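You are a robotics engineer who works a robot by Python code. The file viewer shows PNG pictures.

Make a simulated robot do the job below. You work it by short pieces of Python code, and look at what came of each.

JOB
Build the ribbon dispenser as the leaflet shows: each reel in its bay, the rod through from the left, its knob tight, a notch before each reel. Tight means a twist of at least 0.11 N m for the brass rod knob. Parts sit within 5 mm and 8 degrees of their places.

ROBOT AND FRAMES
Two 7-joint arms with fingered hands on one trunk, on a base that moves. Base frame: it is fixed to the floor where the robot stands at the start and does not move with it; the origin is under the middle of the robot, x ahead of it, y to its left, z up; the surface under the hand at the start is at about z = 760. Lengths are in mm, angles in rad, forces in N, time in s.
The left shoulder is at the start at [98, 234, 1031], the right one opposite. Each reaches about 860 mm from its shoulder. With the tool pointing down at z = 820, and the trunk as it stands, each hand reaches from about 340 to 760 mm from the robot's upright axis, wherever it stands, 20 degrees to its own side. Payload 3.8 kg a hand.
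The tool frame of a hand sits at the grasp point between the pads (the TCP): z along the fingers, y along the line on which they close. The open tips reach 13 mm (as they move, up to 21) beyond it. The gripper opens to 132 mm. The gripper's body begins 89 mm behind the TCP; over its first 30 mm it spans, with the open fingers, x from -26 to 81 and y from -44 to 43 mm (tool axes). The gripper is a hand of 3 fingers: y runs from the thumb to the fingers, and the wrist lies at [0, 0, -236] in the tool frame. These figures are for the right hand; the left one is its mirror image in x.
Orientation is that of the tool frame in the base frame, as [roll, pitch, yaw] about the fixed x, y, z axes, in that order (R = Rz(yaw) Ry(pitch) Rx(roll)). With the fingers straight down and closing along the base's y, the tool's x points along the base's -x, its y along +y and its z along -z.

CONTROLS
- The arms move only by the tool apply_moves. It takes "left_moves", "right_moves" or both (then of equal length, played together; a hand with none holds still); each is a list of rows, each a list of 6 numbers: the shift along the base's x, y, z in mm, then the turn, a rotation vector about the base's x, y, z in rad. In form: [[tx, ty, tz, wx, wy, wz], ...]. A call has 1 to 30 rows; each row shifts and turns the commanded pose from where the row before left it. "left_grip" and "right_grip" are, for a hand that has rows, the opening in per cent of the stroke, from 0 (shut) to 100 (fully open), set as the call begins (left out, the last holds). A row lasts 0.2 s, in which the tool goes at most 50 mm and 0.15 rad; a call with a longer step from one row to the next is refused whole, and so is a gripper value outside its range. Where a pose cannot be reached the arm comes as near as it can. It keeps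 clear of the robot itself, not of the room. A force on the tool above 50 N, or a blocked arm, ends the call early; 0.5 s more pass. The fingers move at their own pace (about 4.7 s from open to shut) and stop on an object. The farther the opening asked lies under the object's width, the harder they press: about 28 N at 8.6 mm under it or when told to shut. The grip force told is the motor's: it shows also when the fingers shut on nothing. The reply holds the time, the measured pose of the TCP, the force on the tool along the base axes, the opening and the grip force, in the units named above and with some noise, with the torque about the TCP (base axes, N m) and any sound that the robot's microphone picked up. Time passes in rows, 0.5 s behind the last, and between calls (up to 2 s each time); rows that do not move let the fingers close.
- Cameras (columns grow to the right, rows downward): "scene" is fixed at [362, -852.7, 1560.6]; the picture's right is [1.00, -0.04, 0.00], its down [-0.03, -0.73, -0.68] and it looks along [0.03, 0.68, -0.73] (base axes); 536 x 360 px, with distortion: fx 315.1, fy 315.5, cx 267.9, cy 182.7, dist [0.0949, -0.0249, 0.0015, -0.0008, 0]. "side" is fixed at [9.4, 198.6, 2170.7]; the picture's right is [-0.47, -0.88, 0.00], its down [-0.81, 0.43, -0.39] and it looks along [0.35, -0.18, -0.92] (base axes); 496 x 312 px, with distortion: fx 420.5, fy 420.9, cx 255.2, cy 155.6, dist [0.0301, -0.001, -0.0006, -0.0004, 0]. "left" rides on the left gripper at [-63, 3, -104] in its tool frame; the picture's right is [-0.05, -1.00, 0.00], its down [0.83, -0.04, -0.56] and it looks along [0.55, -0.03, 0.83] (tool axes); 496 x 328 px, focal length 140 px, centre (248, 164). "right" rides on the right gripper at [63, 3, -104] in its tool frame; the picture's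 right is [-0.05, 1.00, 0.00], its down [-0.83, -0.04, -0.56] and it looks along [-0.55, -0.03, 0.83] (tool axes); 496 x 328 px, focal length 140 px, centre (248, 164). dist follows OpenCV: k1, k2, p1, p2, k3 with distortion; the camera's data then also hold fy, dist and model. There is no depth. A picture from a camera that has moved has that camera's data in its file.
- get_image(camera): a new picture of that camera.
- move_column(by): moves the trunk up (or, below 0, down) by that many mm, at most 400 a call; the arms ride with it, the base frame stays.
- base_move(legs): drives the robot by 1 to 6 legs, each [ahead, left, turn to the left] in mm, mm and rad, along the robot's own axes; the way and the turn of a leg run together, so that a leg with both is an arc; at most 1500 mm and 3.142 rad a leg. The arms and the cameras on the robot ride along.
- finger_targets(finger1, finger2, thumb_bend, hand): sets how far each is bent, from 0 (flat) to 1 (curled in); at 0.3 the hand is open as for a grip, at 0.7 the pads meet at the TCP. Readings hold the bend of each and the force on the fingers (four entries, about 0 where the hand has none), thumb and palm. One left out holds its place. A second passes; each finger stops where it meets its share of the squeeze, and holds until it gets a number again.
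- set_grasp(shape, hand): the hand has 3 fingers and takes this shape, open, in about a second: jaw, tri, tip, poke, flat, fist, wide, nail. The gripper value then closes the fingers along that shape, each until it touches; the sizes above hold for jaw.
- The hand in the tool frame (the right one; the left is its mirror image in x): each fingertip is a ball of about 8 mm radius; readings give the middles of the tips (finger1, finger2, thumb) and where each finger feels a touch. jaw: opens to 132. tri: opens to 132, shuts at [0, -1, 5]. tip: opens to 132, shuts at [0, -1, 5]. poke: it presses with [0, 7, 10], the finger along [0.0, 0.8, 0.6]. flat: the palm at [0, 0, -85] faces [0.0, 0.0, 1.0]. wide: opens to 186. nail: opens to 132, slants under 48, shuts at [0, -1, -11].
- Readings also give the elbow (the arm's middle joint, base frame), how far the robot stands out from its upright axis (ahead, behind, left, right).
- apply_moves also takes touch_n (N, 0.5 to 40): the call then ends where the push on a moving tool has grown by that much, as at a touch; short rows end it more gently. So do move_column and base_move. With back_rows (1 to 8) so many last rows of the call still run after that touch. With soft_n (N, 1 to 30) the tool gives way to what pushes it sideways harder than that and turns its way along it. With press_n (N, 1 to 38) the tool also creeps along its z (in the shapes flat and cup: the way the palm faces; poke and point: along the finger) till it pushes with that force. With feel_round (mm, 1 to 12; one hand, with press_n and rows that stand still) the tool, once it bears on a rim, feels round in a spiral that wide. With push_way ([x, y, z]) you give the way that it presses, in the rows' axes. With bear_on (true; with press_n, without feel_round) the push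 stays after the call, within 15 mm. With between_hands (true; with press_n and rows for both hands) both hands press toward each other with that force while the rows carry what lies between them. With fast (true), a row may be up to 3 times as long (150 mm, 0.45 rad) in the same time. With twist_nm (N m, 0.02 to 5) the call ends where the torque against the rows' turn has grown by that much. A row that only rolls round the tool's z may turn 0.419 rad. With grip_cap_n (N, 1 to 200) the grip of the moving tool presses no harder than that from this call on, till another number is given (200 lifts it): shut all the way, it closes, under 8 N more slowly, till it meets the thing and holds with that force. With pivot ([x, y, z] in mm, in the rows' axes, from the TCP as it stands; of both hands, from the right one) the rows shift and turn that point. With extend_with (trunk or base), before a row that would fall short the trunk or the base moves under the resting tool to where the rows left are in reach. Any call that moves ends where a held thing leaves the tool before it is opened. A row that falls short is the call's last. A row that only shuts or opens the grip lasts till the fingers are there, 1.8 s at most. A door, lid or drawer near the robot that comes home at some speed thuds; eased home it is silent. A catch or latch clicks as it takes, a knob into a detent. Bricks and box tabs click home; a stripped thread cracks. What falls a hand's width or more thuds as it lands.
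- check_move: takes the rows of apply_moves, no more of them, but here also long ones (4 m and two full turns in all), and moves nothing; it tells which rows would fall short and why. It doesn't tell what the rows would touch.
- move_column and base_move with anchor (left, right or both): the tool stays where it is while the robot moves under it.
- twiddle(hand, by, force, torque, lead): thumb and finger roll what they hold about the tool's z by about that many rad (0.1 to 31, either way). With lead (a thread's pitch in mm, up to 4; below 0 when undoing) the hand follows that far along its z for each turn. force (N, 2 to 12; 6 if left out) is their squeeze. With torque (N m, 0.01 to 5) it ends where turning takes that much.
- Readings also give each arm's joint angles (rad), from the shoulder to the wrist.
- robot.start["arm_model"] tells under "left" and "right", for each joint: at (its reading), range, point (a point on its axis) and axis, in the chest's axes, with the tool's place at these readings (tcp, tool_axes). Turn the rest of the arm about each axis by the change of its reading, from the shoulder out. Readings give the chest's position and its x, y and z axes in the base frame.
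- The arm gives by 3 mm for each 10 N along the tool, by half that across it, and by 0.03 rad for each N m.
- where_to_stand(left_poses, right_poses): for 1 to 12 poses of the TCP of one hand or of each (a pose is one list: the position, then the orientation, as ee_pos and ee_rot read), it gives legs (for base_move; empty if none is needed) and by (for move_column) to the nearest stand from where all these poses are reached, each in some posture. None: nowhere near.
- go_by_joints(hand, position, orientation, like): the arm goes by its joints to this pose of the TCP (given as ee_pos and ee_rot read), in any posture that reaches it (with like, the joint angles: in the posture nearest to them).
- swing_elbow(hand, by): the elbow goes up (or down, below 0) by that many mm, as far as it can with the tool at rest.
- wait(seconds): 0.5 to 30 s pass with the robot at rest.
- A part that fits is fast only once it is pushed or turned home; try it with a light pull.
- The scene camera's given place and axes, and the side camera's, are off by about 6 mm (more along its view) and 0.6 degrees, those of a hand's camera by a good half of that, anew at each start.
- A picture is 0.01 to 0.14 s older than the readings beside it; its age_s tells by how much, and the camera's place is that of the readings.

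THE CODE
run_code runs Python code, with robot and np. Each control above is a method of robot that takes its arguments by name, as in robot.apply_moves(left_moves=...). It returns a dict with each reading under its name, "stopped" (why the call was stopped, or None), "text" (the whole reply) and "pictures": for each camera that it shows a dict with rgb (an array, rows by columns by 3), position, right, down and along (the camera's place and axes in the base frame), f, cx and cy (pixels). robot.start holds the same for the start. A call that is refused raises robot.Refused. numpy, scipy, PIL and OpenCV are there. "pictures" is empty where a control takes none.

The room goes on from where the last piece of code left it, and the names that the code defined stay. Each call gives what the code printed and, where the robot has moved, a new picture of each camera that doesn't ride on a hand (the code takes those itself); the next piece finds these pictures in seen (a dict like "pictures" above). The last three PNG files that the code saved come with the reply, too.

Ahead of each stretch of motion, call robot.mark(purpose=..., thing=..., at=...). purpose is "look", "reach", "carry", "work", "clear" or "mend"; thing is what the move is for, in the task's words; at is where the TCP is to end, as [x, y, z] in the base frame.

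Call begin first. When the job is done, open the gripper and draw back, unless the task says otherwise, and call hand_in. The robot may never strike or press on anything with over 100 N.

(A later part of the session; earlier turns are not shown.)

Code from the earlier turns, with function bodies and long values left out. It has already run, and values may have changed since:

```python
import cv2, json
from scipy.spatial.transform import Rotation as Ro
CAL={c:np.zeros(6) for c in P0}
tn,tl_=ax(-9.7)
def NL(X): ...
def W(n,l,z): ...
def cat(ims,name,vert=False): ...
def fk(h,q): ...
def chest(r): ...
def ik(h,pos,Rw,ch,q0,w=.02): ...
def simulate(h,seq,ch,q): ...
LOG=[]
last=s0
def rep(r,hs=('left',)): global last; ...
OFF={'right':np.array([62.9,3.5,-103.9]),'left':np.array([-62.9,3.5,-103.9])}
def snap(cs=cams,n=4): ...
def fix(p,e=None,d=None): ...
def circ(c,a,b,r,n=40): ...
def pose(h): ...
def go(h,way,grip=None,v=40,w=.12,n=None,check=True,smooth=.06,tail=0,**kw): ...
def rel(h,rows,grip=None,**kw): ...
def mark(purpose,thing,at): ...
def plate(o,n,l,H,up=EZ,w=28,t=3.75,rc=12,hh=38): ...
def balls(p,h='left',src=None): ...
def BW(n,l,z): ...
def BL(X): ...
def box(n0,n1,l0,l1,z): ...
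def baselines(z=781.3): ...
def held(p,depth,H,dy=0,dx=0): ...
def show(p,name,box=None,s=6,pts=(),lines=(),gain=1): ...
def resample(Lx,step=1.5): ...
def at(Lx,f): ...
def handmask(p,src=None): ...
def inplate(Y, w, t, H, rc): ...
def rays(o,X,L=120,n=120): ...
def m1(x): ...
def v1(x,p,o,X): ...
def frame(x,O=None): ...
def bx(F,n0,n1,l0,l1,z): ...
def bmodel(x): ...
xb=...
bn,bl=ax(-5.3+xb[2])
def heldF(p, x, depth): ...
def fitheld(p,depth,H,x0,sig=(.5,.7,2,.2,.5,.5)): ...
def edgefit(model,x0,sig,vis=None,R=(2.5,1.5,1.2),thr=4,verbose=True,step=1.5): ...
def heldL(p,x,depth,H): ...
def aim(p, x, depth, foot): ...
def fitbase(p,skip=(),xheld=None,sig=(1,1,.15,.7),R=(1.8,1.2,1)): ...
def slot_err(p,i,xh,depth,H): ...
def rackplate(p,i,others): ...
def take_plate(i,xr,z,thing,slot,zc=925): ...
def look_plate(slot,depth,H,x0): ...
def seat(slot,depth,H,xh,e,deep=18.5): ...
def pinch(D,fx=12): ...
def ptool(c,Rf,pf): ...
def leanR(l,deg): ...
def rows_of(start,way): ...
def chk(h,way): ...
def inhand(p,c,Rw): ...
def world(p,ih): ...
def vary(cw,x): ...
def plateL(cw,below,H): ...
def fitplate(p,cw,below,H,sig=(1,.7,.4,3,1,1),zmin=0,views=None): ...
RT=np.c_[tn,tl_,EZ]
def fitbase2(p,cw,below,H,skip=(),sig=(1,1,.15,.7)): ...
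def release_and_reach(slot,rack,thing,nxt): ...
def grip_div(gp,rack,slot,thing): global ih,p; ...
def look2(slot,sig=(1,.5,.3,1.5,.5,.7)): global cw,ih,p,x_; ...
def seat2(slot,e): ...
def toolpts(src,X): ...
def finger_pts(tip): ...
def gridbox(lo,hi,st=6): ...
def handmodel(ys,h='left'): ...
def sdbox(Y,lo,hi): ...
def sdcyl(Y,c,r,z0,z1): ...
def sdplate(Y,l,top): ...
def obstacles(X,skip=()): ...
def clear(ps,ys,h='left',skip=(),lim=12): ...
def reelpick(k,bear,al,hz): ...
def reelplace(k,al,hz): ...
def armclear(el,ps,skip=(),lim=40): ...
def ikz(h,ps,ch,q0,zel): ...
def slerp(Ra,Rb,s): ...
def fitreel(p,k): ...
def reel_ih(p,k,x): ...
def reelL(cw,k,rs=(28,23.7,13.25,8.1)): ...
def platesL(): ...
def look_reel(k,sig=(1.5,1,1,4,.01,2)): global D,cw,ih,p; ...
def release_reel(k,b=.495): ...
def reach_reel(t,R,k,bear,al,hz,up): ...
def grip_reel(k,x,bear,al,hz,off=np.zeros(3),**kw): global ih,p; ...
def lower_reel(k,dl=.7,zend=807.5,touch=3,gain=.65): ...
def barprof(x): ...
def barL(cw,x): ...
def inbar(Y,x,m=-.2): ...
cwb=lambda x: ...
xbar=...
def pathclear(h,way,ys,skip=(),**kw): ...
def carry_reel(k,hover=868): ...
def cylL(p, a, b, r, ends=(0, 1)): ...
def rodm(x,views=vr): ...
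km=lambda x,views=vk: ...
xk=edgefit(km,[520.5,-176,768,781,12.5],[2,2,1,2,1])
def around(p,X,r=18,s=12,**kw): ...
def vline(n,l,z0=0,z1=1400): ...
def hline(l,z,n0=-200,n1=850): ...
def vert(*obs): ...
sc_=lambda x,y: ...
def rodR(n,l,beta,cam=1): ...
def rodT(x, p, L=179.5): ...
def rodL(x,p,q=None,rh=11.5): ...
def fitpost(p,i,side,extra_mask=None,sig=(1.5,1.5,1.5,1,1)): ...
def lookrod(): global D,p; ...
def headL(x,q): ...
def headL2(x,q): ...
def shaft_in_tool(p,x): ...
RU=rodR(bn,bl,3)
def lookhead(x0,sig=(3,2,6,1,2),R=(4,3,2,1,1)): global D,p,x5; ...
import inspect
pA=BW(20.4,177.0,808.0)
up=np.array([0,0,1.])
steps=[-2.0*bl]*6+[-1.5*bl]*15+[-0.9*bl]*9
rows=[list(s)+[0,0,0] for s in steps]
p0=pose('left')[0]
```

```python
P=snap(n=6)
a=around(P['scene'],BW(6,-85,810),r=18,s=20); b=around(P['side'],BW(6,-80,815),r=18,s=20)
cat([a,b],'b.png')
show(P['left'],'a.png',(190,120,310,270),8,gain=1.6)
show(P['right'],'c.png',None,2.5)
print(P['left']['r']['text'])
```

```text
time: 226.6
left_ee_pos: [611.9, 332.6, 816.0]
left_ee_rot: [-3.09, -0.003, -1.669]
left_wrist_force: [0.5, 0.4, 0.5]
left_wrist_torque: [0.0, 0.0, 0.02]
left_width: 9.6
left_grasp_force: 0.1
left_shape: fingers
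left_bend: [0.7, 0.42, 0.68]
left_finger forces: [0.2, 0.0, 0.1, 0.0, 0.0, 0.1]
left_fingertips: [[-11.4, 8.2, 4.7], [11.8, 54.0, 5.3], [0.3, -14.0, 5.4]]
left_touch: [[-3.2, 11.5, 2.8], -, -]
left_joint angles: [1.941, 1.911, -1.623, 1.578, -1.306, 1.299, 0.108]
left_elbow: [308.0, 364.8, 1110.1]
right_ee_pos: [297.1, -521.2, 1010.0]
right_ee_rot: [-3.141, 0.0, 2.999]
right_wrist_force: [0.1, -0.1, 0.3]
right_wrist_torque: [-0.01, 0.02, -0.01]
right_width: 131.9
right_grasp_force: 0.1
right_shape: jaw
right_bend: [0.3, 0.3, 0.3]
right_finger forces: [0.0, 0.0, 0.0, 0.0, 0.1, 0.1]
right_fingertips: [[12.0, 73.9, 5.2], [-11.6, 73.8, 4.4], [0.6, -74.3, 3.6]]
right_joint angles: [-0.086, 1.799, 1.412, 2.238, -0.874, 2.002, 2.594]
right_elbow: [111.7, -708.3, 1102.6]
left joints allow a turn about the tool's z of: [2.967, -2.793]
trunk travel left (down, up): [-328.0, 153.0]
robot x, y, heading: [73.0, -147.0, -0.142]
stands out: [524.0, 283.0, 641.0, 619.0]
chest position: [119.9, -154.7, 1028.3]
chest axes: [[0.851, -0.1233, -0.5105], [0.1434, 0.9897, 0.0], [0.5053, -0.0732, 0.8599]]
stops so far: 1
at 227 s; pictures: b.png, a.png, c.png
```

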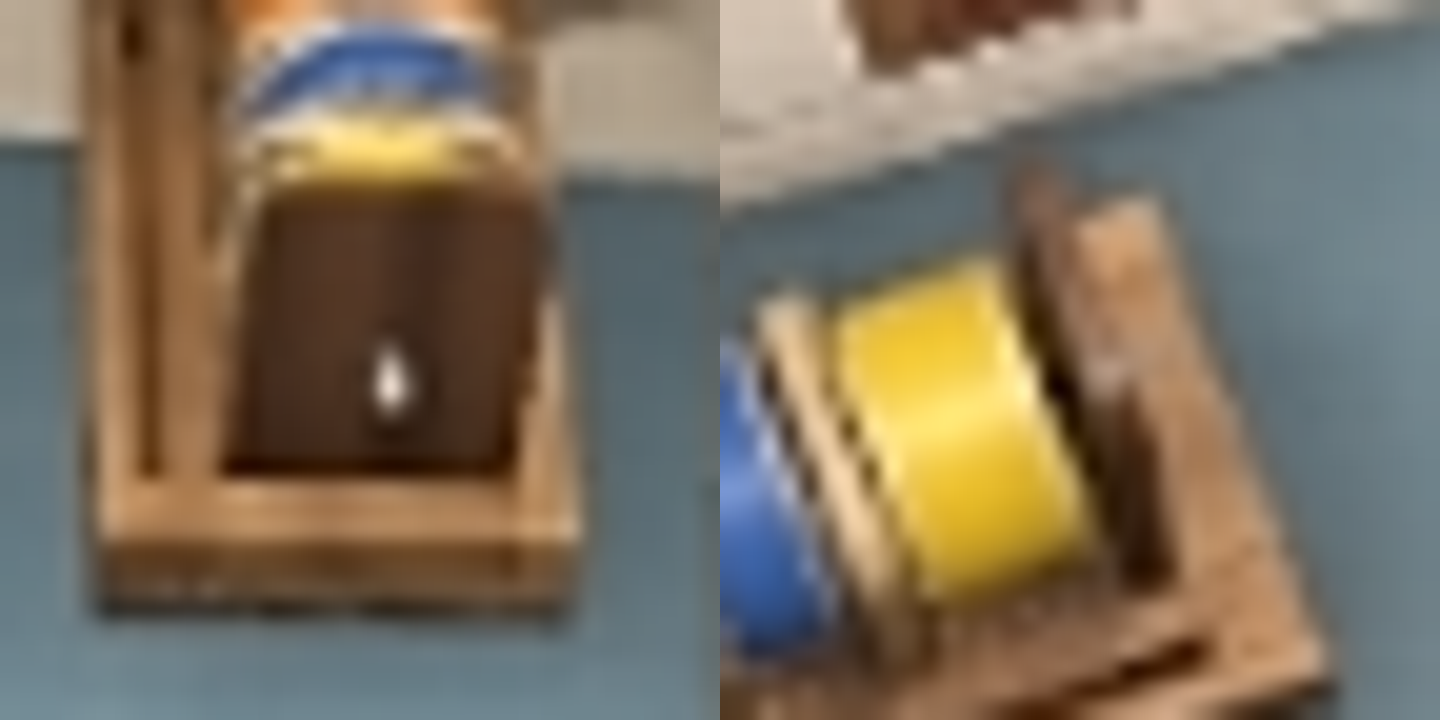

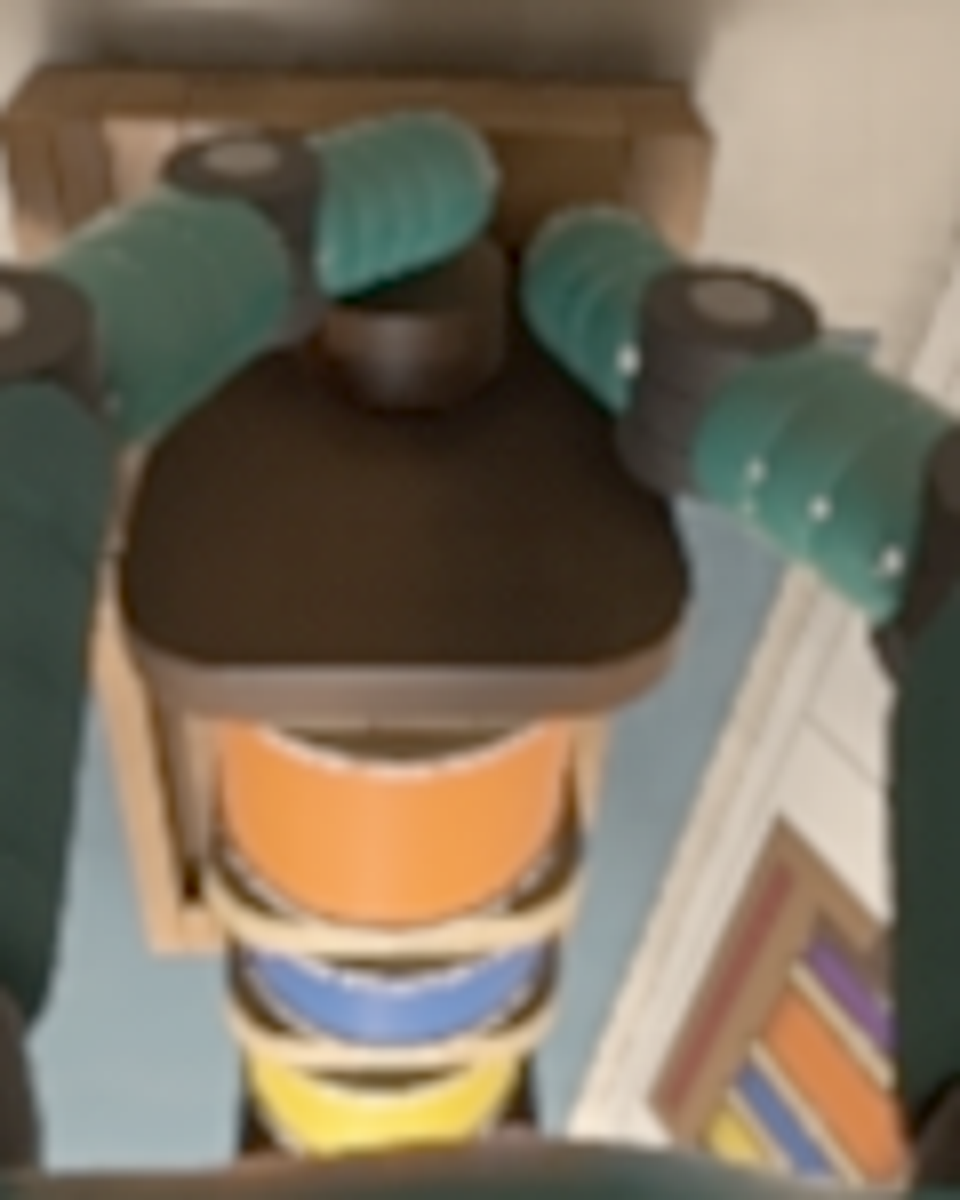

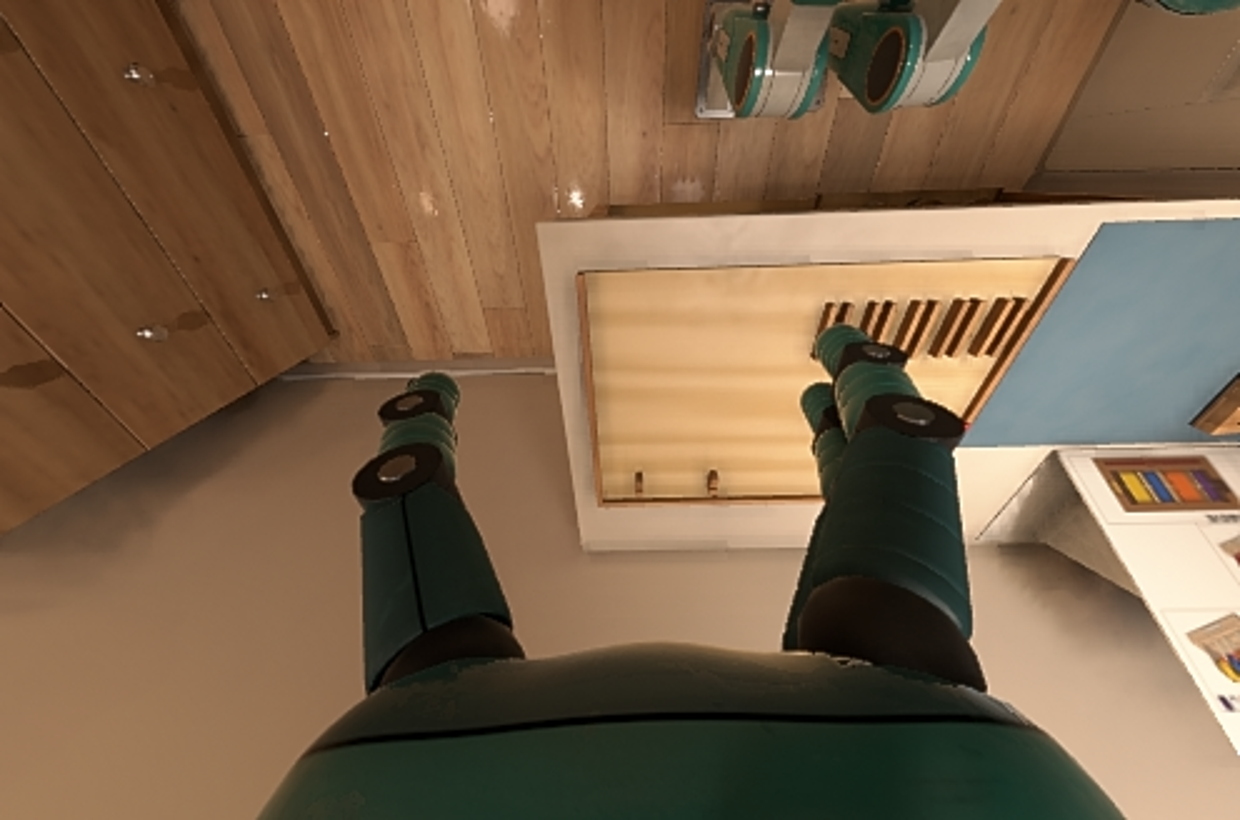

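```python
p0=pose('left')[0]
mark('work','rod',p0-3*bl)
r=rel('left',[list(-0.5*bl)+[0,0,0]]*10,touch_n=1.3)
print(BL(pose('left')[0]))
P=snap(['left','scene','side'],n=6)
Ls=bmodel(xb) if 'xb' in globals() else []
a=around(P['scene'],BW(6,-85,810),r=18,s=20); b=around(P['side'],BW(6,-80,815),r=18,s=20)
cat([a,b],'b.png')
show(P['left'],'a.png',(190,120,310,270),8,gain=1.6)
```

```text
t 228.2 stopped: stopped in row 6 (left hand): the force on the tool changed by as much as was asked; the commanded pose now lies on the row's line, as far along as the tool got
   left_touch : [[-3.1, 10.9, 4.1], None, None]
   left joints allow a turn about the tool's z of : [2.967, -2.793]
   stops so far : 1
   stopped in row 6 (left hand) : the force on the tool changed by as much as was asked; the commanded pose now lies on the row's line, as far along as the tool got
   left NL [546.3 431.  817. ] xyz [611.1, 332.8, 817.0] rot [-3.09, -0.003, -1.669] F [0.0, 0.9, 1.2] M [0.03, 0.01, -0.02] w 10.1 g 0.7
     tips [[-11.0, 9.1, 6.9], [11.8, 54.0, 5.3], [0.3, -14.0, 5.4]] ff [1.3, 0.0, 0.0, 0.0, 0.0, 0.0] bend [0.69, 0.42, 0.68] q [1.941, 1.913, -1.62, 1.581, -1.307, 1.3, 0.112] elbow [ 242.1  411.5 1110.1]
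[ 14.22  93.57 816.27]
at 229 s; pictures: scene, side, b.png, a.png
```

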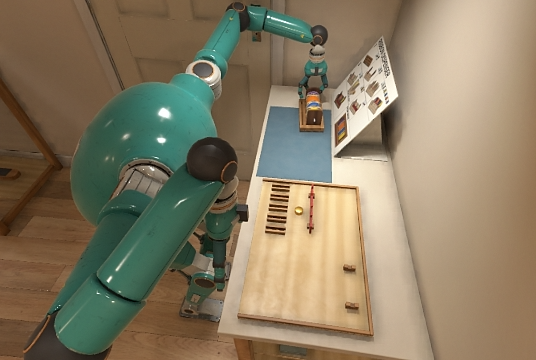

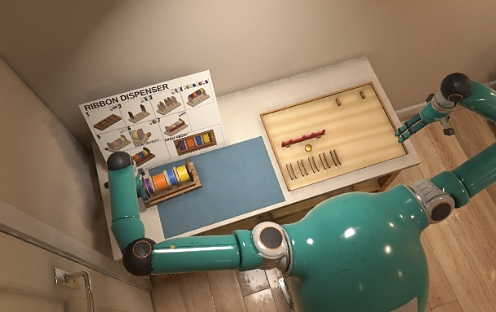

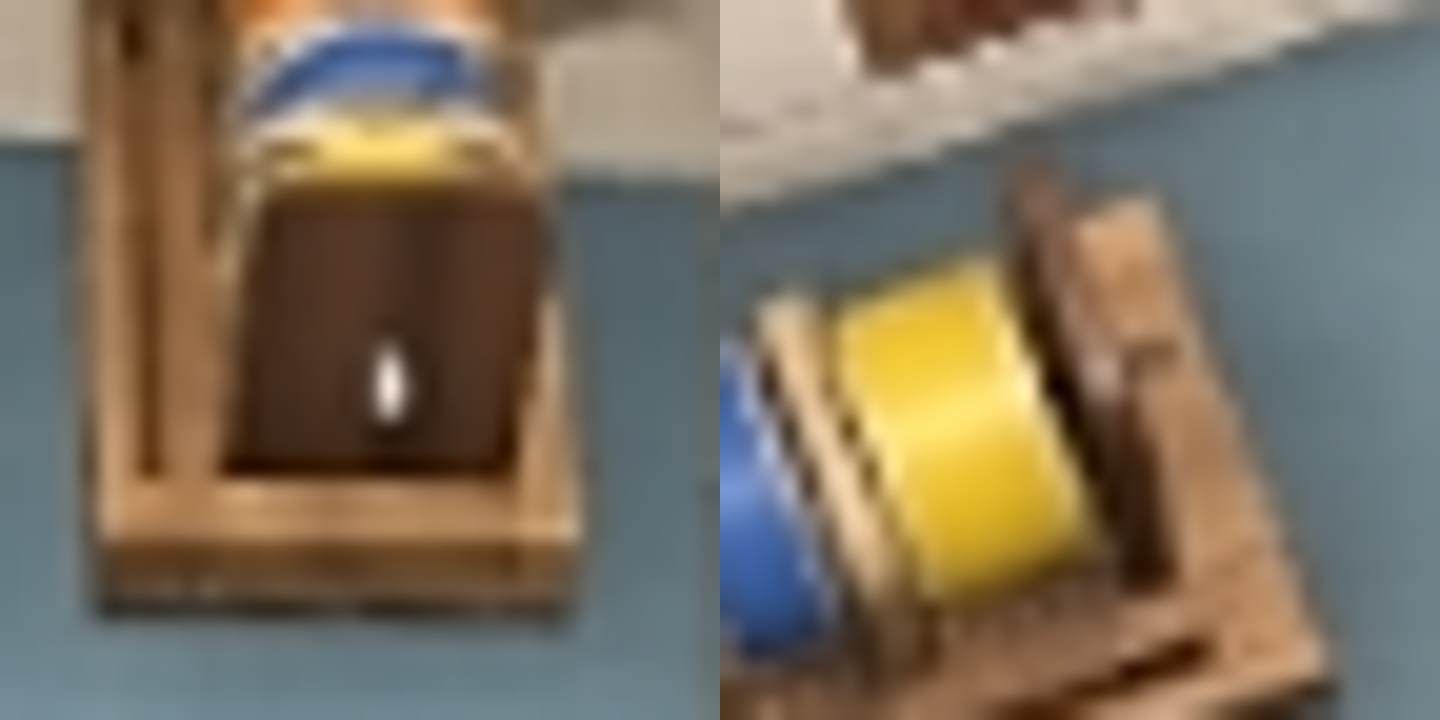

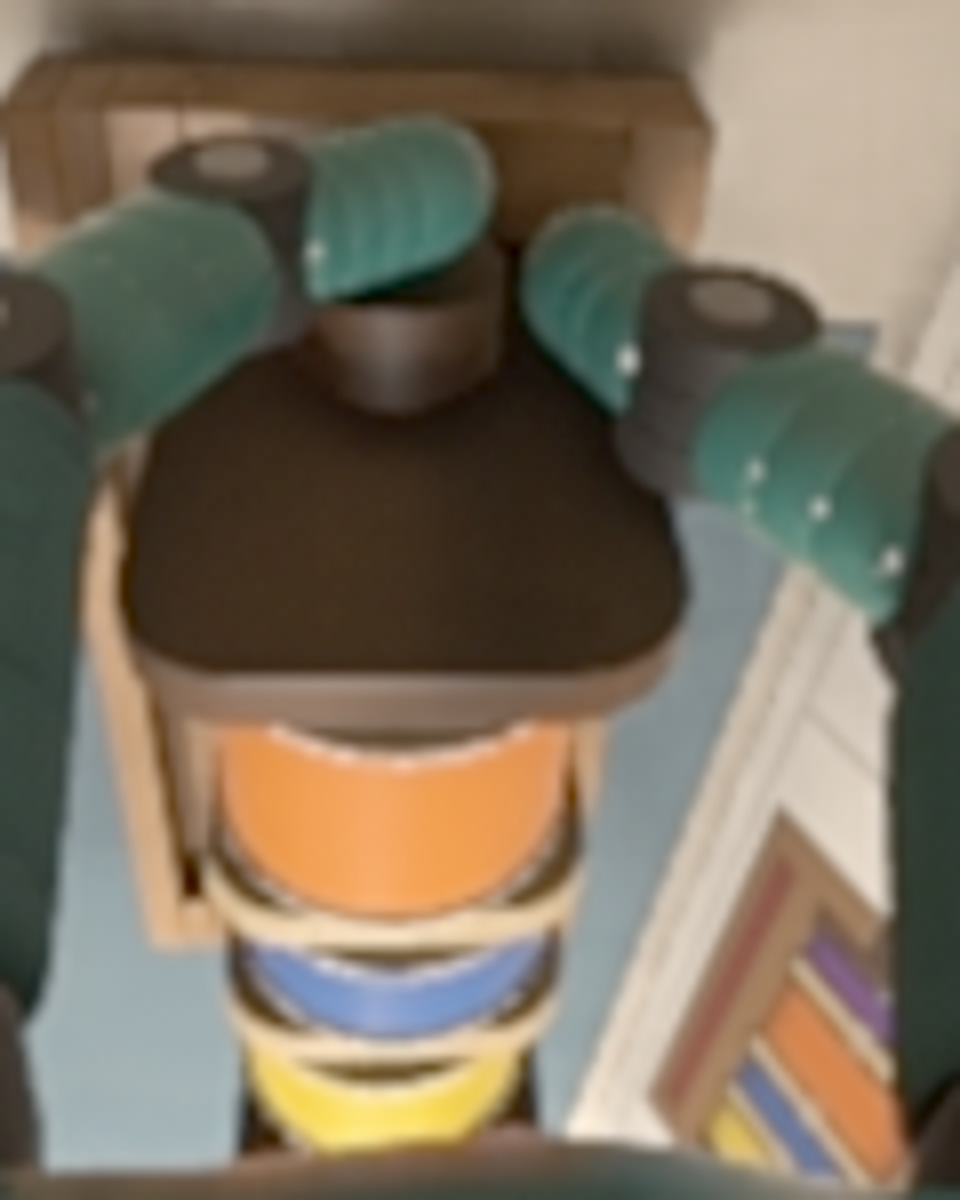

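```python
pR,RR=pose('right')
print(NL(pR),RR.round(2))
def Rzx(z,x):
    z=np.array(z,float); z/=np.linalg.norm(z); x=np.array(x,float); x=x-z*(x@z); x/=np.linalg.norm(x)
    return np.column_stack([x,np.cross(z,x),z])
RK=Rzx(-up,-tn)
RS=Rzx(bl,up)
pk=W(520,-175.6,781.5)
way=[(W(505,-185,880),RK),(pk,RK),(pk+[0,0,90],RK),(BW(6,-200,870),RS),(BW(6,-130,812),RS),(BW(6,-96,812),RS)]
print(chk('right',way))
ch=chest(last); q=np.array(last['right_joint angles'])
try:
    out=simulate('right',way,ch,q); print(out)
except Exception as e: print('err',e)
print(km)
import dis
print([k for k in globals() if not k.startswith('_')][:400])
```

```text
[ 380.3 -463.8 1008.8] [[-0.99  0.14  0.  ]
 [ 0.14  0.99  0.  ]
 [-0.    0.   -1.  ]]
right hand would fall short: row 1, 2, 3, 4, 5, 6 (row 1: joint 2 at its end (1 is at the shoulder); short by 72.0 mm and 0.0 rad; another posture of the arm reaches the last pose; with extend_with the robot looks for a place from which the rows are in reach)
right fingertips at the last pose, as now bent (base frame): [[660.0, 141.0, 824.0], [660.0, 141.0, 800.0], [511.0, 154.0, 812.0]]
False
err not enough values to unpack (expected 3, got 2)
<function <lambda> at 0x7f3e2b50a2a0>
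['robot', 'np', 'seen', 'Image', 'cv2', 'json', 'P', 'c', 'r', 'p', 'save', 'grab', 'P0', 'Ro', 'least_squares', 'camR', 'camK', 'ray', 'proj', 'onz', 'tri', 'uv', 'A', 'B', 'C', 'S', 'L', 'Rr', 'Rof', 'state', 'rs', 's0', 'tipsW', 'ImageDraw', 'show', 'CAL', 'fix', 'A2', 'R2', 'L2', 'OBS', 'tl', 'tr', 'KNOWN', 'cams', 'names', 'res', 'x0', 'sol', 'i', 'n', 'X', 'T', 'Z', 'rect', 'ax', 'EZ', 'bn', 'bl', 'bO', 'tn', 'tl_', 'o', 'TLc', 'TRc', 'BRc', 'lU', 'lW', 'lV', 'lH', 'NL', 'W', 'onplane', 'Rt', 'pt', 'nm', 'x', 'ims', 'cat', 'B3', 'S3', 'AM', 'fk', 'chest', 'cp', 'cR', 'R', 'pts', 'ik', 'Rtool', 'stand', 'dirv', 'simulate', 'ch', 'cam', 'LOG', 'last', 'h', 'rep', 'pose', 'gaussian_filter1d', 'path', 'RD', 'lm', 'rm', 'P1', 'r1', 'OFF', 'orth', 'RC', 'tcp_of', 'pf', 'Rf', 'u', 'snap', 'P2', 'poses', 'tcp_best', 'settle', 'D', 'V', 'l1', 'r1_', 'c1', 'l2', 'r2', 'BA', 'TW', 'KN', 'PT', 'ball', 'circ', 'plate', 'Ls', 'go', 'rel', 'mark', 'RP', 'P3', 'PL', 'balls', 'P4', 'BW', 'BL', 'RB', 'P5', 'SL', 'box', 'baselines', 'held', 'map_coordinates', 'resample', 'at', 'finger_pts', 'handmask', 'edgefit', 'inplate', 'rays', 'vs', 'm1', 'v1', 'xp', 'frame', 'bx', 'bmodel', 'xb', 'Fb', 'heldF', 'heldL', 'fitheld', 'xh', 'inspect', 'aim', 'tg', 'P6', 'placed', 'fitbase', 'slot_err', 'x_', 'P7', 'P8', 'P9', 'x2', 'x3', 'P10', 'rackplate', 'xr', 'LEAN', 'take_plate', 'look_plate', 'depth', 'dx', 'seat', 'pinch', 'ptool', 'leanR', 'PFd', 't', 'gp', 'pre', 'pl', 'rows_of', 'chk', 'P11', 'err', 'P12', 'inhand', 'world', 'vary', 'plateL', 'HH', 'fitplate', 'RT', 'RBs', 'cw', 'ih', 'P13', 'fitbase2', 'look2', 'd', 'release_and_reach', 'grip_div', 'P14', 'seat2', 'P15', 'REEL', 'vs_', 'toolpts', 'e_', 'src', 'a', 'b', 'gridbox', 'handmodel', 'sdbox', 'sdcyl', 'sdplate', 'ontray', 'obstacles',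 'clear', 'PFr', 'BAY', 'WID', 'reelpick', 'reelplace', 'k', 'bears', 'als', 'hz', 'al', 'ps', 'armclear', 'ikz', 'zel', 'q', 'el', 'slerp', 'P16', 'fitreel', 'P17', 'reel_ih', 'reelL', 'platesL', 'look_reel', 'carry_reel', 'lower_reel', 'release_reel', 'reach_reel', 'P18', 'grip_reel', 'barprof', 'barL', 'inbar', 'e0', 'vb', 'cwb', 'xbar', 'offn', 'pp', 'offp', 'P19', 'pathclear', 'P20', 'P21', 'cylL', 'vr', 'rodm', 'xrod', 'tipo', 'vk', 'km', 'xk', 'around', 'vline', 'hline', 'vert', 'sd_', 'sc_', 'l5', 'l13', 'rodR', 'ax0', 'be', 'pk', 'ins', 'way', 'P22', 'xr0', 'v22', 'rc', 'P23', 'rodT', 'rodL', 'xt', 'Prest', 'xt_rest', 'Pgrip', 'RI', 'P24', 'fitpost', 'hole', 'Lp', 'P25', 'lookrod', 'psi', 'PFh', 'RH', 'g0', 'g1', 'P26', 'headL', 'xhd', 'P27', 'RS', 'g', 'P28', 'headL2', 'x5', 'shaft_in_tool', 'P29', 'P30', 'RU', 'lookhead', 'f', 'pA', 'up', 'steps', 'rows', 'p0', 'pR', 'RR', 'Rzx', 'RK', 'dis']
at 229 s; pictures: scene, side
```

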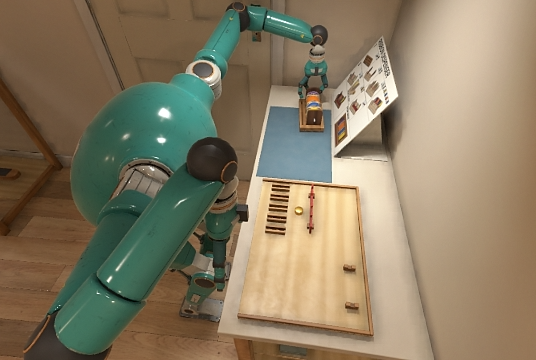

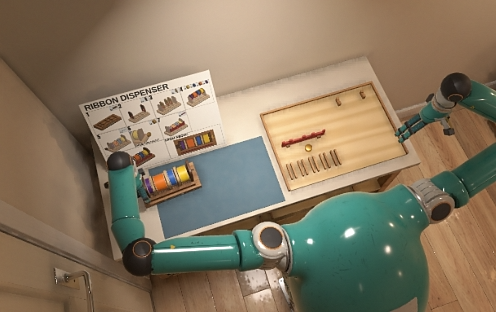

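```python
am=robot.start['arm_model']['right']
print(json.dumps(am,default=lambda o:np.asarray(o).tolist())[:2500])
print(ch)
o=fk('right',q); print([np.round(x,2) for x in o])
print(ik('right',pk,RK,ch,q))
print(ik('right',BW(6,-96,812),RS,ch,q))
print(len(LOG), type(LOG[-1]))
```

```text
{"at": [0.76219, 2.43718, 0.43529, 2.20837, -0.54891, 1.50639, 2.49268], "range": [[-1.15192, 2.96706], [-0.40143, 2.56563], [-2.56563, 2.56563], [0.03491, 2.51327], [-2.86234, 2.86234], [-2.00713, 2.00713], [-3.00197, 3.00197]], "point": [[20.0, -173.9, 0.0], [34.1, -241.2, 5.4], [-1.7, -308.1, 65.4], [-73.2, -450.1, 228.3], [-22.4, -382.4, 281.1], [88.9, -221.5, 332.7], [117.2, -221.5, 285.6]], "axis": [[0.0, -0.9553, 0.2955], [-0.7233, -0.2041, -0.6597], [-0.3705, -0.6915, 0.6201], [-0.8334, 0.5423, 0.1068], [0.5501, 0.7951, 0.2554], [-0.683, 0.6043, -0.4102], [0.515, 0.0001, -0.8572]], "slides": [false, false, false, false, false, false, false], "tcp": [210.6, -221.5, 130.1], "tool_axes": [[-0.8572, 0.0001, -0.515], [0.0, 1.0, 0.0001], [0.515, 0.0001, -0.8572]]}
(array([ 119.9, -154.7, 1028.3]), array([[ 0.851,  0.143,  0.505],
       [-0.123,  0.99 , -0.073],
       [-0.51 , -0.   ,  0.86 ]]))
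[array([ 206.13, -338.35,   99.55]), array([[-0.86,  0.  ,  0.51],
       [ 0.  ,  1.  ,  0.  ],
       [-0.51,  0.  , -0.86]]), array([[  20.  , -173.9 ,    0.  ],
       [  18.28, -242.85,    0.06],
       [  17.72, -337.08,   21.94],
       [  23.49, -550.47,  100.94],
       [  46.25, -495.4 ,  180.94],
       [  85.51, -338.71,  302.8 ],
       [ 113.56, -338.63,  255.55]])]
(array([-1.067,  2.556,  1.57 ,  2.127, -1.57 ,  0.952,  2.992]), np.float64(40.598009315925715), array([ 321.764, -616.621, 1083.122]))
(array([-1.142,  2.556,  1.554,  2.211,  0.06 , -0.065,  2.987]), np.float64(315.7990559329561), array([ 320.357, -620.686, 1067.73 ]))
96 <class 'dict'>
at 229 s; pictures: none, as the robot has not moved
```

```python
rng=np.random.default_rng(0)
lim=np.array(am['range'])
def allik(h,pos,Rw,ch,N=40):
    lim=np.array(robot.start['arm_model'][h]['range']); out=[]
    for i in range(N):
        q0=lim[:,0]+(lim[:,1]-lim[:,0])*(0.05+0.9*rng.random(7))
        qq,e,el=ik(h,pos,Rw,ch,q0)
        if e<1.0: out.append((qq,el,min((qq-lim[:,0]).min(),(lim[:,1]-qq).min())))
    return out
def prik(o):
    for qq,el,m in sorted(o,key=lambda t:(np.sign(t[0][5]),t[1][2])): print('  ',qq.round(2),'el',NL(el).round(0),'margin',round(m,2))
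import time; t0=time.time()
for nm,pp_,Rw in [('pick cam robot',pk,RK),('pick cam away',pk,Rzx(-up,tn)),('screw',BW(6,-96,812),RS)]:
    print(nm); prik(allik('right',pp_,Rw,ch,30))
print(time.time()-t0)
```

```text
pick cam robot
   [ 1.55  0.67 -0.79  2.03  1.3  -2.   -0.03] el [ 483. -449.  902.] margin 0.01
   [ 1.55  0.67 -0.79  2.03  1.3  -2.   -0.03] el [ 483. -449.  902.] margin 0.01
   [ 1.55  0.67 -0.79  2.03  1.3  -2.   -0.03] el [ 483. -449.  902.] margin 0.01
   [ 1.55  0.67 -0.79  2.03  1.3  -2.   -0.03] el [ 484. -449.  902.] margin 0.01
   [ 1.55  0.68 -0.8   2.03  1.31 -1.99 -0.02] el [ 484. -450.  905.] margin 0.02
   [ 2.72  0.73 -2.25  2.03 -1.1   0.76  2.99] el [ 463. -385. 1223.] margin 0.01
   [ 2.72  0.73 -2.25  2.03 -1.1   0.76  2.99] el [ 463. -385. 1224.] margin 0.01
   [ 2.94  0.49 -2.56  2.02 -0.59  0.5   2.6 ] el [ 423. -307. 1268.] margin 0.01
   [ 2.94  0.49 -2.56  2.02 -0.6   0.5   2.6 ] el [ 423. -307. 1268.] margin 0.01
pick cam away
   [ 2.7   0.74 -2.23  2.03  2.03 -0.79  2.99] el [ 466. -390. 1219.] margin 0.01
   [ 2.71  0.73 -2.25  2.03  2.03 -0.77  2.99] el [ 464. -386. 1222.] margin 0.01
   [ 2.72  0.73 -2.25  2.03  2.03 -0.77  2.99] el [ 464. -386. 1222.] margin 0.01
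   [ 2.72  0.73 -2.25  2.03  2.04 -0.77  2.99] el [ 463. -386. 1223.] margin 0.01
   [ 2.72  0.73 -2.25  2.03  2.04 -0.76  2.99] el [ 463. -385. 1224.] margin 0.01
   [ 2.72  0.73 -2.25  2.03  2.04 -0.76  2.99] el [ 463. -385. 1224.] margin 0.01
   [ 2.72  0.73 -2.26  2.03  2.04 -0.76  2.99] el [ 463. -384. 1225.] margin 0.01
   [ 2.94  0.49 -2.56  2.02  2.54 -0.5   2.6 ] el [ 423. -307. 1268.] margin 0.01
   [ 1.55  0.67 -0.79  2.03 -1.84  2.   -0.03] el [ 484. -449.  902.] margin 0.01
   [ 1.65  0.76 -0.93  2.03 -1.76  1.86  0.  ] el [ 493. -463.  939.] margin 0.15
   [ 2.    0.9  -1.36  2.04 -1.57  1.48  0.04] el [ 503. -473. 1044.] margin 0.47
   [ 2.04  0.91 -1.41  2.05 -1.55  1.44  0.04] el [ 502. -472. 1055.] margin 0.47
   [ 2.33  0.91 -1.76  2.04 -1.41  1.17  0.01] el [ 495. -453. 1128.] margin 0.47
   [ 2.45  0.87 -1.91  2.04 -1.35  1.05 -0.01] el [ 488. -438. 1159.] margin 0.47
screw
   [ 1.3  -0.19 -0.46  1.    1.63 -0.77  0.2 ] el [ 377. -223.  799.] margin 0.21
   [ 1.24 -0.39 -0.1   1.    1.25 -0.99  0.17] el [ 338. -183.  800.] margin 0.01
   [ 1.24 -0.39 -0.1   1.    1.25 -0.99  0.17] el [ 338. -183.  800.] margin 0.01
   [ 1.24 -0.39 -0.1   1.    1.25 -0.99  0.17] el [ 338. -183.  800.] margin 0.01
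   [ 1.48  0.02 -0.92  1.02  2.27 -0.49  0.03] el [ 431. -260.  831.] margin 0.42
   [ 1.77  0.14 -1.47  1.02 -2.69 -0.42 -0.78] el [ 478. -264.  905.] margin 0.18
   [ 1.83  0.14 -1.58  1.02 -2.45 -0.46 -0.92] el [ 482. -259.  920.] margin 0.41
   [ 1.96  0.13 -1.8   1.02 -2.06 -0.56 -1.1 ] el [ 488. -246.  953.] margin 0.53
   [ 2.23 -0.03 -2.34  1.01 -1.42 -0.9  -1.18] el [ 470. -191. 1014.] margin 0.23
   [ 1.25 -0.32 -0.22  1.   -1.77  0.92 -2.95] el [ 350. -197.  797.] margin 0.05
   [ 1.32 -0.15 -0.53  1.01 -1.45  0.72 -2.94] el [ 385. -230.  801.] margin 0.07
   [ 1.4  -0.05 -0.74  1.02 -1.17  0.59 -2.99] el [ 410. -248.  814.] margin 0.01
   [ 1.41 -0.04 -0.76  1.02 -1.15  0.58 -2.99] el [ 413. -250.  816.] margin 0.01
   [ 1.41 -0.04 -0.77  1.02 -1.14  0.57 -2.99] el [ 414. -250.  817.] margin 0.01
   [ 1.56  0.07 -1.08  1.02 -0.53  0.43  2.98] el [ 447. -265.  850.] margin 0.02
   [ 1.66  0.12 -1.27  1.02 -0.04  0.39  2.67] el [ 465. -268.  876.] margin 0.33
   [ 1.71  0.13 -1.36  1.02  0.18  0.39  2.54] el [ 471. -267.  888.] margin 0.47
   [ 1.71  0.13 -1.37  1.02  0.21  0.4   2.51] el [ 471. -266.  889.] margin 0.49
   [ 1.76  0.14 -1.45  1.02  0.42  0.41  2.39] el [ 477. -264.  902.] margin 0.54
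   [ 1.78  0.14 -1.49  1.03  0.51  0.42  2.32] el [ 479. -263.  907.] margin 0.54
   [ 1.82  0.14 -1.55  1.03  0.65  0.44  2.25] el [ 482. -261.  916.] margin 0.55
15.23048448562622
at 229 s; pictures: none, as the robot has not moved
```

```python
RK=Rzx(-up,tn)
ppre=W(520,-175.6,880)
qk,e,el=ik('right',ppre,RK,ch,np.array([2.04,0.91,-1.41,2.05,-1.55,1.44,0.04])); print(qk,e,NL(el))
def fkW(h,qq,ch):
    p_,R_,pts=fk(h,qq); return ch[0]+ch[1]@p_, ch[1]@R_, ch[0]+pts@ch[1].T
def jpath(h,qa,qb,n=10):
    for s in np.linspace(0,1,n+1):
        p_,R_,pts=fkW(h,qa+(qb-qa)*s,ch)
        print(round(s,2),'tcp',NL(p_).round(0),'z',(RT.T@R_[:,2]).round(2),'x',(RT.T@R_[:,0]).round(2),'el',NL(pts[3]).round(0),'wr',NL(pts[5]).round(0))
jpath('right',q,qk)
qs,e,el=ik('right',BW(6,-170,860),RS,ch,np.array([2.0,0.13,-1.8,1.02,-2.06,-0.56,-1.1])); print(qs,e,NL(el))
jpath('right',qk,qs)
```

```text
[ 2.197  0.954 -1.294  2.013 -1.334  1.58   0.009] 0.011473406559949655 [ 493.9 -473.4 1106.7]
0.0 tcp [ 381. -465. 1009.] z [-0.  0. -1.] x [-1.   -0.02  0.  ] el [ 230. -681. 1103.] wr [ 381. -465. 1245.]
0.1 tcp [ 399. -467.  992.] z [ 0.01  0.11 -0.99] x [-0.98 -0.22 -0.03] el [ 230. -688. 1073.] wr [ 397. -493. 1226.]
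0.2 tcp [ 421. -459.  972.] z [ 0.01  0.22 -0.98] x [-0.9  -0.42 -0.1 ] el [ 242. -690. 1041.] wr [ 418. -511. 1203.]
0.3 tcp [ 444. -439.  953.] z [-0.    0.32 -0.95] x [-0.75 -0.62 -0.21] el [ 265. -685. 1011.] wr [ 446. -515. 1177.]
0.4 tcp [ 468. -407.  937.] z [-0.04  0.39 -0.92] x [-0.53 -0.79 -0.31] el [ 299. -674.  988.] wr [ 477. -500. 1154.]
0.5 tcp [ 488. -364.  924.] z [-0.08  0.43 -0.9 ] x [-0.23 -0.89 -0.4 ] el [ 340. -654.  975.] wr [ 508. -466. 1136.]
0.6 tcp [ 502. -315.  915.] z [-0.13  0.43 -0.9 ] x [ 0.11 -0.89 -0.44] el [ 384. -626.  975.] wr [ 532. -416. 1126.]
0.7 tcp [ 509. -265.  907.] z [-0.16  0.37 -0.91] x [ 0.46 -0.79 -0.4 ] el [ 425. -593.  990.] wr [ 546. -354. 1123.]
0.8 tcp [ 510. -222.  899.] z [-0.15  0.28 -0.95] x [ 0.75 -0.59 -0.3 ] el [ 460. -555. 1018.] wr [ 546. -288. 1122.]
0.9 tcp [ 512. -191.  889.] z [-0.1   0.15 -0.98] x [ 0.94 -0.32 -0.15] el [ 484. -514. 1058.] wr [ 536. -227. 1121.]
1.0 tcp [ 520. -176.  880.] z [ 0.  0. -1.] x [ 1. -0.  0.] el [ 494. -473. 1107.] wr [ 520. -176. 1116.]
[ 1.997  0.43  -1.74   1.41  -2.004 -0.485 -1.205] 0.04694481679066978 [ 516.6 -331.3  990.3]
0.0 tcp [ 520. -176.  880.] z [ 0.  0. -1.] x [ 1. -0.  0.] el [ 494. -473. 1107.] wr [ 520. -176. 1116.]
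0.1 tcp [ 538. -122.  861.] z [ 0.02  0.17 -0.99] x [0.99 0.1  0.04] el [ 501. -459. 1096.] wr [ 534. -162. 1094.]
0.2 tcp [557. -71. 847.] z [ 0.05  0.33 -0.94] x [0.97 0.19 0.12] el [ 507. -445. 1086.] wr [ 546. -149. 1070.]
0.3 tcp [575. -24. 838.] z [ 0.08  0.48 -0.88] x [0.94 0.27 0.23] el [ 512. -431. 1075.] wr [ 556. -136. 1045.]
0.4 tcp [590.  20. 833.] z [ 0.11  0.61 -0.79] x [0.87 0.32 0.37] el [ 516. -416. 1063.] wr [ 564. -124. 1019.]
0.5 tcp [600.  58. 832.] z [ 0.13  0.72 -0.68] x [0.78 0.35 0.52] el [ 519. -402. 1051.] wr [ 570. -113.  992.]
0.6 tcp [606.  92. 835.] z [ 0.13  0.82 -0.55] x [0.66 0.35 0.67] el [ 520. -388. 1039.] wr [ 575. -103.  965.]
0.7 tcp [605. 120. 839.] z [ 0.12  0.9  -0.42] x [0.51 0.31 0.8 ] el [ 521. -373. 1027.] wr [577. -93. 938.]
0.8 tcp [596. 142. 846.] z [ 0.08  0.96 -0.28] x [0.34 0.24 0.91] el [ 521. -359. 1015.] wr [578. -84. 912.]
0.9 tcp [581. 158. 853.] z [ 0.01  0.99 -0.14] x [0.17 0.13 0.98] el [ 519. -345. 1002.] wr [578. -76. 886.]
1.0 tcp [558. 167. 860.] z [-0.07  1.    0.  ] x [ 0. -0.  1.] el [ 517. -331.  990.] wr [576. -69. 860.]
at 229 s; pictures: none, as the robot has not moved
```

```python
ppre=W(520,-175.6,862)
qk,e,el=ik('right',ppre,RK,ch,qk)
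mark('reach','knob',ppre)
rep(robot.set_grasp(shape='tip',hand='right'),('right',))
rp=Ro.from_matrix(RK).as_euler('xyz')
r=robot.go_by_joints(hand='right',position=[float(v) for v in ppre],orientation=[float(v) for v in rp],like=[float(v) for v in qk])
rep(r,('left','right'))
P31=snap(n=6)
show(P31['right'],'a.png',None,2.5)
around(P31['right'],W(520,-175.6,775),r=24,s=18).save('b.png')
```

```text
t 229.7 stopped: None
   left_touch : [[-3.9, 7.9, 2.2], None, None]
   stops so far : 1
   right NL [ 380.7 -463.6 1010. ] xyz [297.1, -521.1, 1010.0] rot [3.141, 0.001, 2.998] F [0.1, -0.4, 0.6] M [0.01, 0.0, 0.0] w 131.9 g 0.0
     tips [[12.0, 73.9, 5.2], [-11.6, 73.8, 4.4], [0.6, -74.3, 3.6]] ff [0.0, 0.0, 0.0, 0.0, 0.0, 0.1] bend [0.3, 0.3, 0.3] q [-0.086, 1.799, 1.412, 2.238, -0.874, 2.002, 2.594] elbow [ 229.4 -679.4 1102.6]
t 234.9 stopped: None
   left_touch : [[-4.4, 10.2, 3.8], None, None]
   stops so far : 1
   left NL [546.3 431.1 816.8] xyz [611.1, 332.9, 816.8] rot [-3.09, -0.003, -1.669] F [0.0, 1.8, -0.3] M [-0.03, -0.01, -0.01] w 8.8 g 0.3
     tips [[-11.7, 6.9, 6.7], [11.8, 54.0, 5.3], [0.3, -14.0, 5.4]] ff [1.1, 0.0, 0.0, 0.0, 0.0, 0.1] bend [0.7, 0.42, 0.68] q [1.899, 1.915, -1.574, 1.581, -1.306, 1.302, 0.112] elbow [ 243.3  413.5 1107.2]
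   right NL [ 518.8 -176.5  862.4] xyz [481.6, -261.4, 862.4] rot [-3.141, -0.004, -0.173] F [0.5, -0.8, 0.3] M [0.01, 0.04, 0.01] w 131.9 g 0.0
     tips [[12.0, 73.9, 5.2], [-11.6, 73.8, 4.4], [0.6, -74.3, 3.6]] ff [0.0, 0.0, 0.0, 0.1, 0.0, 0.0] bend [0.3, 0.3, 0.3] q [2.149, 0.944, -1.286, 2.03, -1.384, 1.576, 0.026] elbow [ 495.9 -474.6 1090.6]
at 235 s; pictures: scene, side, a.png, b.png
```

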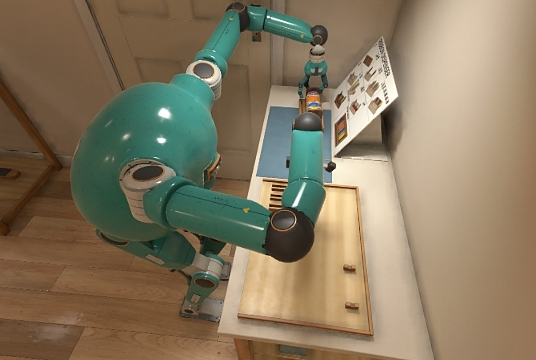

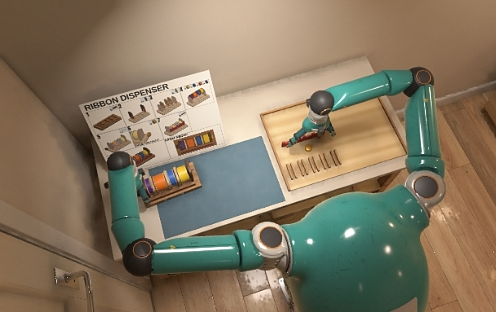

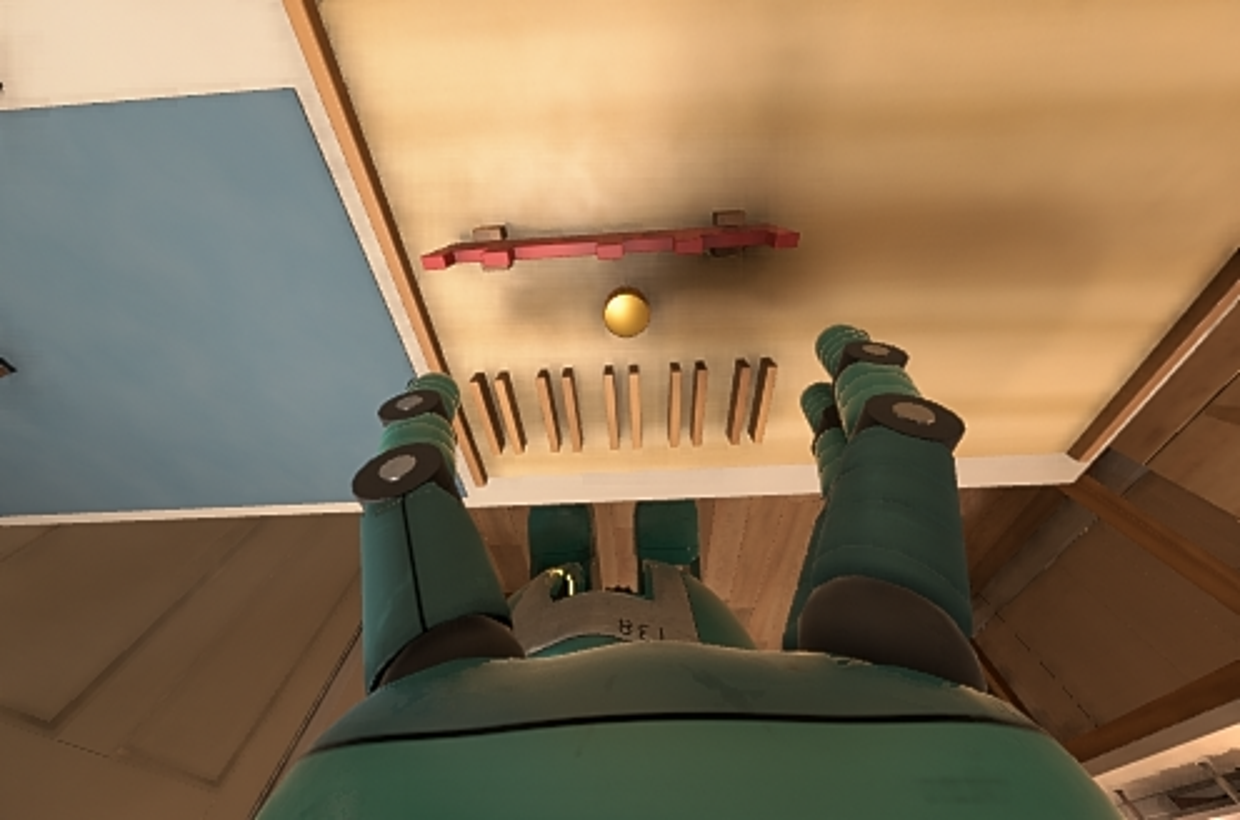

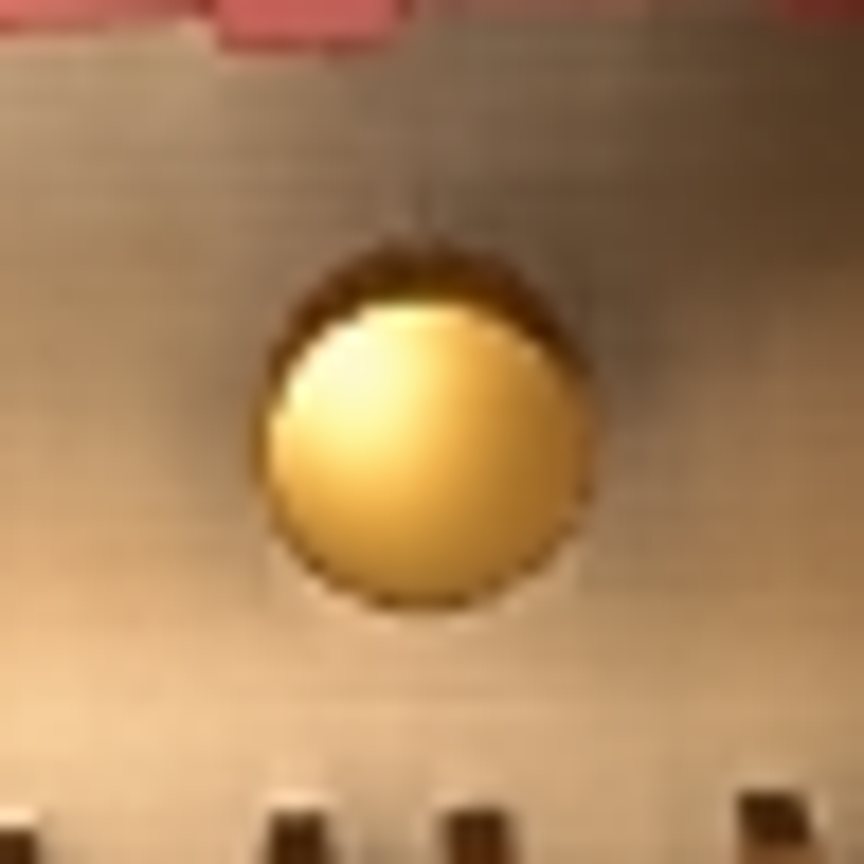

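```python
print({k:np.round(v,4) for k,v in CAL.items()})
print(xk, xbar, OFF)
p=P31['right']
kc=W(520.05,-175.6,0)
def knobL(p,c,axis=up,r=12.5,hh=13.5): return cylL(p,c,c+axis*hh,r)
Lk=knobL(p,kc+[0,0,767.5])
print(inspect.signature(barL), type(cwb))
try: Lb=barL(cwb,xbar)
except Exception as e:
    print(e); Lb=[]
Lf=balls(p,'right')
show(p,'a.png',(150,75,360,185),8,lines=list(Lk)+list(Lf)+list(Lb))
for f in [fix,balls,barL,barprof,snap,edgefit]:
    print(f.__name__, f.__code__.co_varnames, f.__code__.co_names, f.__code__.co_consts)
```

```text
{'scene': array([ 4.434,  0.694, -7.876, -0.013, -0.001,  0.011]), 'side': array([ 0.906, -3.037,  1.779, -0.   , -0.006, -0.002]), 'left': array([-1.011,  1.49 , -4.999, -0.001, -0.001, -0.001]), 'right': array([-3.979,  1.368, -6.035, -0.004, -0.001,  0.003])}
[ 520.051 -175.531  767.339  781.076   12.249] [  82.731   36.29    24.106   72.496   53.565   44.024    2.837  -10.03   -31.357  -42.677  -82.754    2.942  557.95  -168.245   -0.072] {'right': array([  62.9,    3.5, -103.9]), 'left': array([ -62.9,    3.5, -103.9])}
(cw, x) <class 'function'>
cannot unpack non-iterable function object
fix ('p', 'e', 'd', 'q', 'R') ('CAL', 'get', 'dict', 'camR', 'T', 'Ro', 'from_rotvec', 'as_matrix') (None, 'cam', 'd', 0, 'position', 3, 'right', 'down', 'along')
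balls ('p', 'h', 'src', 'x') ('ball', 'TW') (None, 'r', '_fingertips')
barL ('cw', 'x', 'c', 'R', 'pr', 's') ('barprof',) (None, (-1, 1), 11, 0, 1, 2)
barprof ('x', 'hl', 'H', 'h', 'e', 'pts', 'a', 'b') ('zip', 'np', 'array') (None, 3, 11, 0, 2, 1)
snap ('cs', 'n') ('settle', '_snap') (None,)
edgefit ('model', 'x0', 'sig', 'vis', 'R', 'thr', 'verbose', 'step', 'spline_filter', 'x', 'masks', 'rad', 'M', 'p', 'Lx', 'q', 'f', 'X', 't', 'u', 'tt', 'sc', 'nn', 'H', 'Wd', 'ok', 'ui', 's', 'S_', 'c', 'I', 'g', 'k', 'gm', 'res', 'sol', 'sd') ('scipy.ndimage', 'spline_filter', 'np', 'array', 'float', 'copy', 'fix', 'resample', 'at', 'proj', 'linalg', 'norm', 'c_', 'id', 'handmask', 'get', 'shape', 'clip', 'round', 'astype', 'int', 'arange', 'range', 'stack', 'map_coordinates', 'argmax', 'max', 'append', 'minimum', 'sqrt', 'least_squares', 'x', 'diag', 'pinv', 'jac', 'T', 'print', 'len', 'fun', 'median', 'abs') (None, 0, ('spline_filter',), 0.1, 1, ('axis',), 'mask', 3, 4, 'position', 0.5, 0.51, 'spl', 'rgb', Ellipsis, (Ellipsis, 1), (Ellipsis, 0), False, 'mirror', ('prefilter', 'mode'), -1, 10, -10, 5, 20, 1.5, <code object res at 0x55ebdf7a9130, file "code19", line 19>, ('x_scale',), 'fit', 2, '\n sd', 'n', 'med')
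at 235 s; pictures: a.png
```

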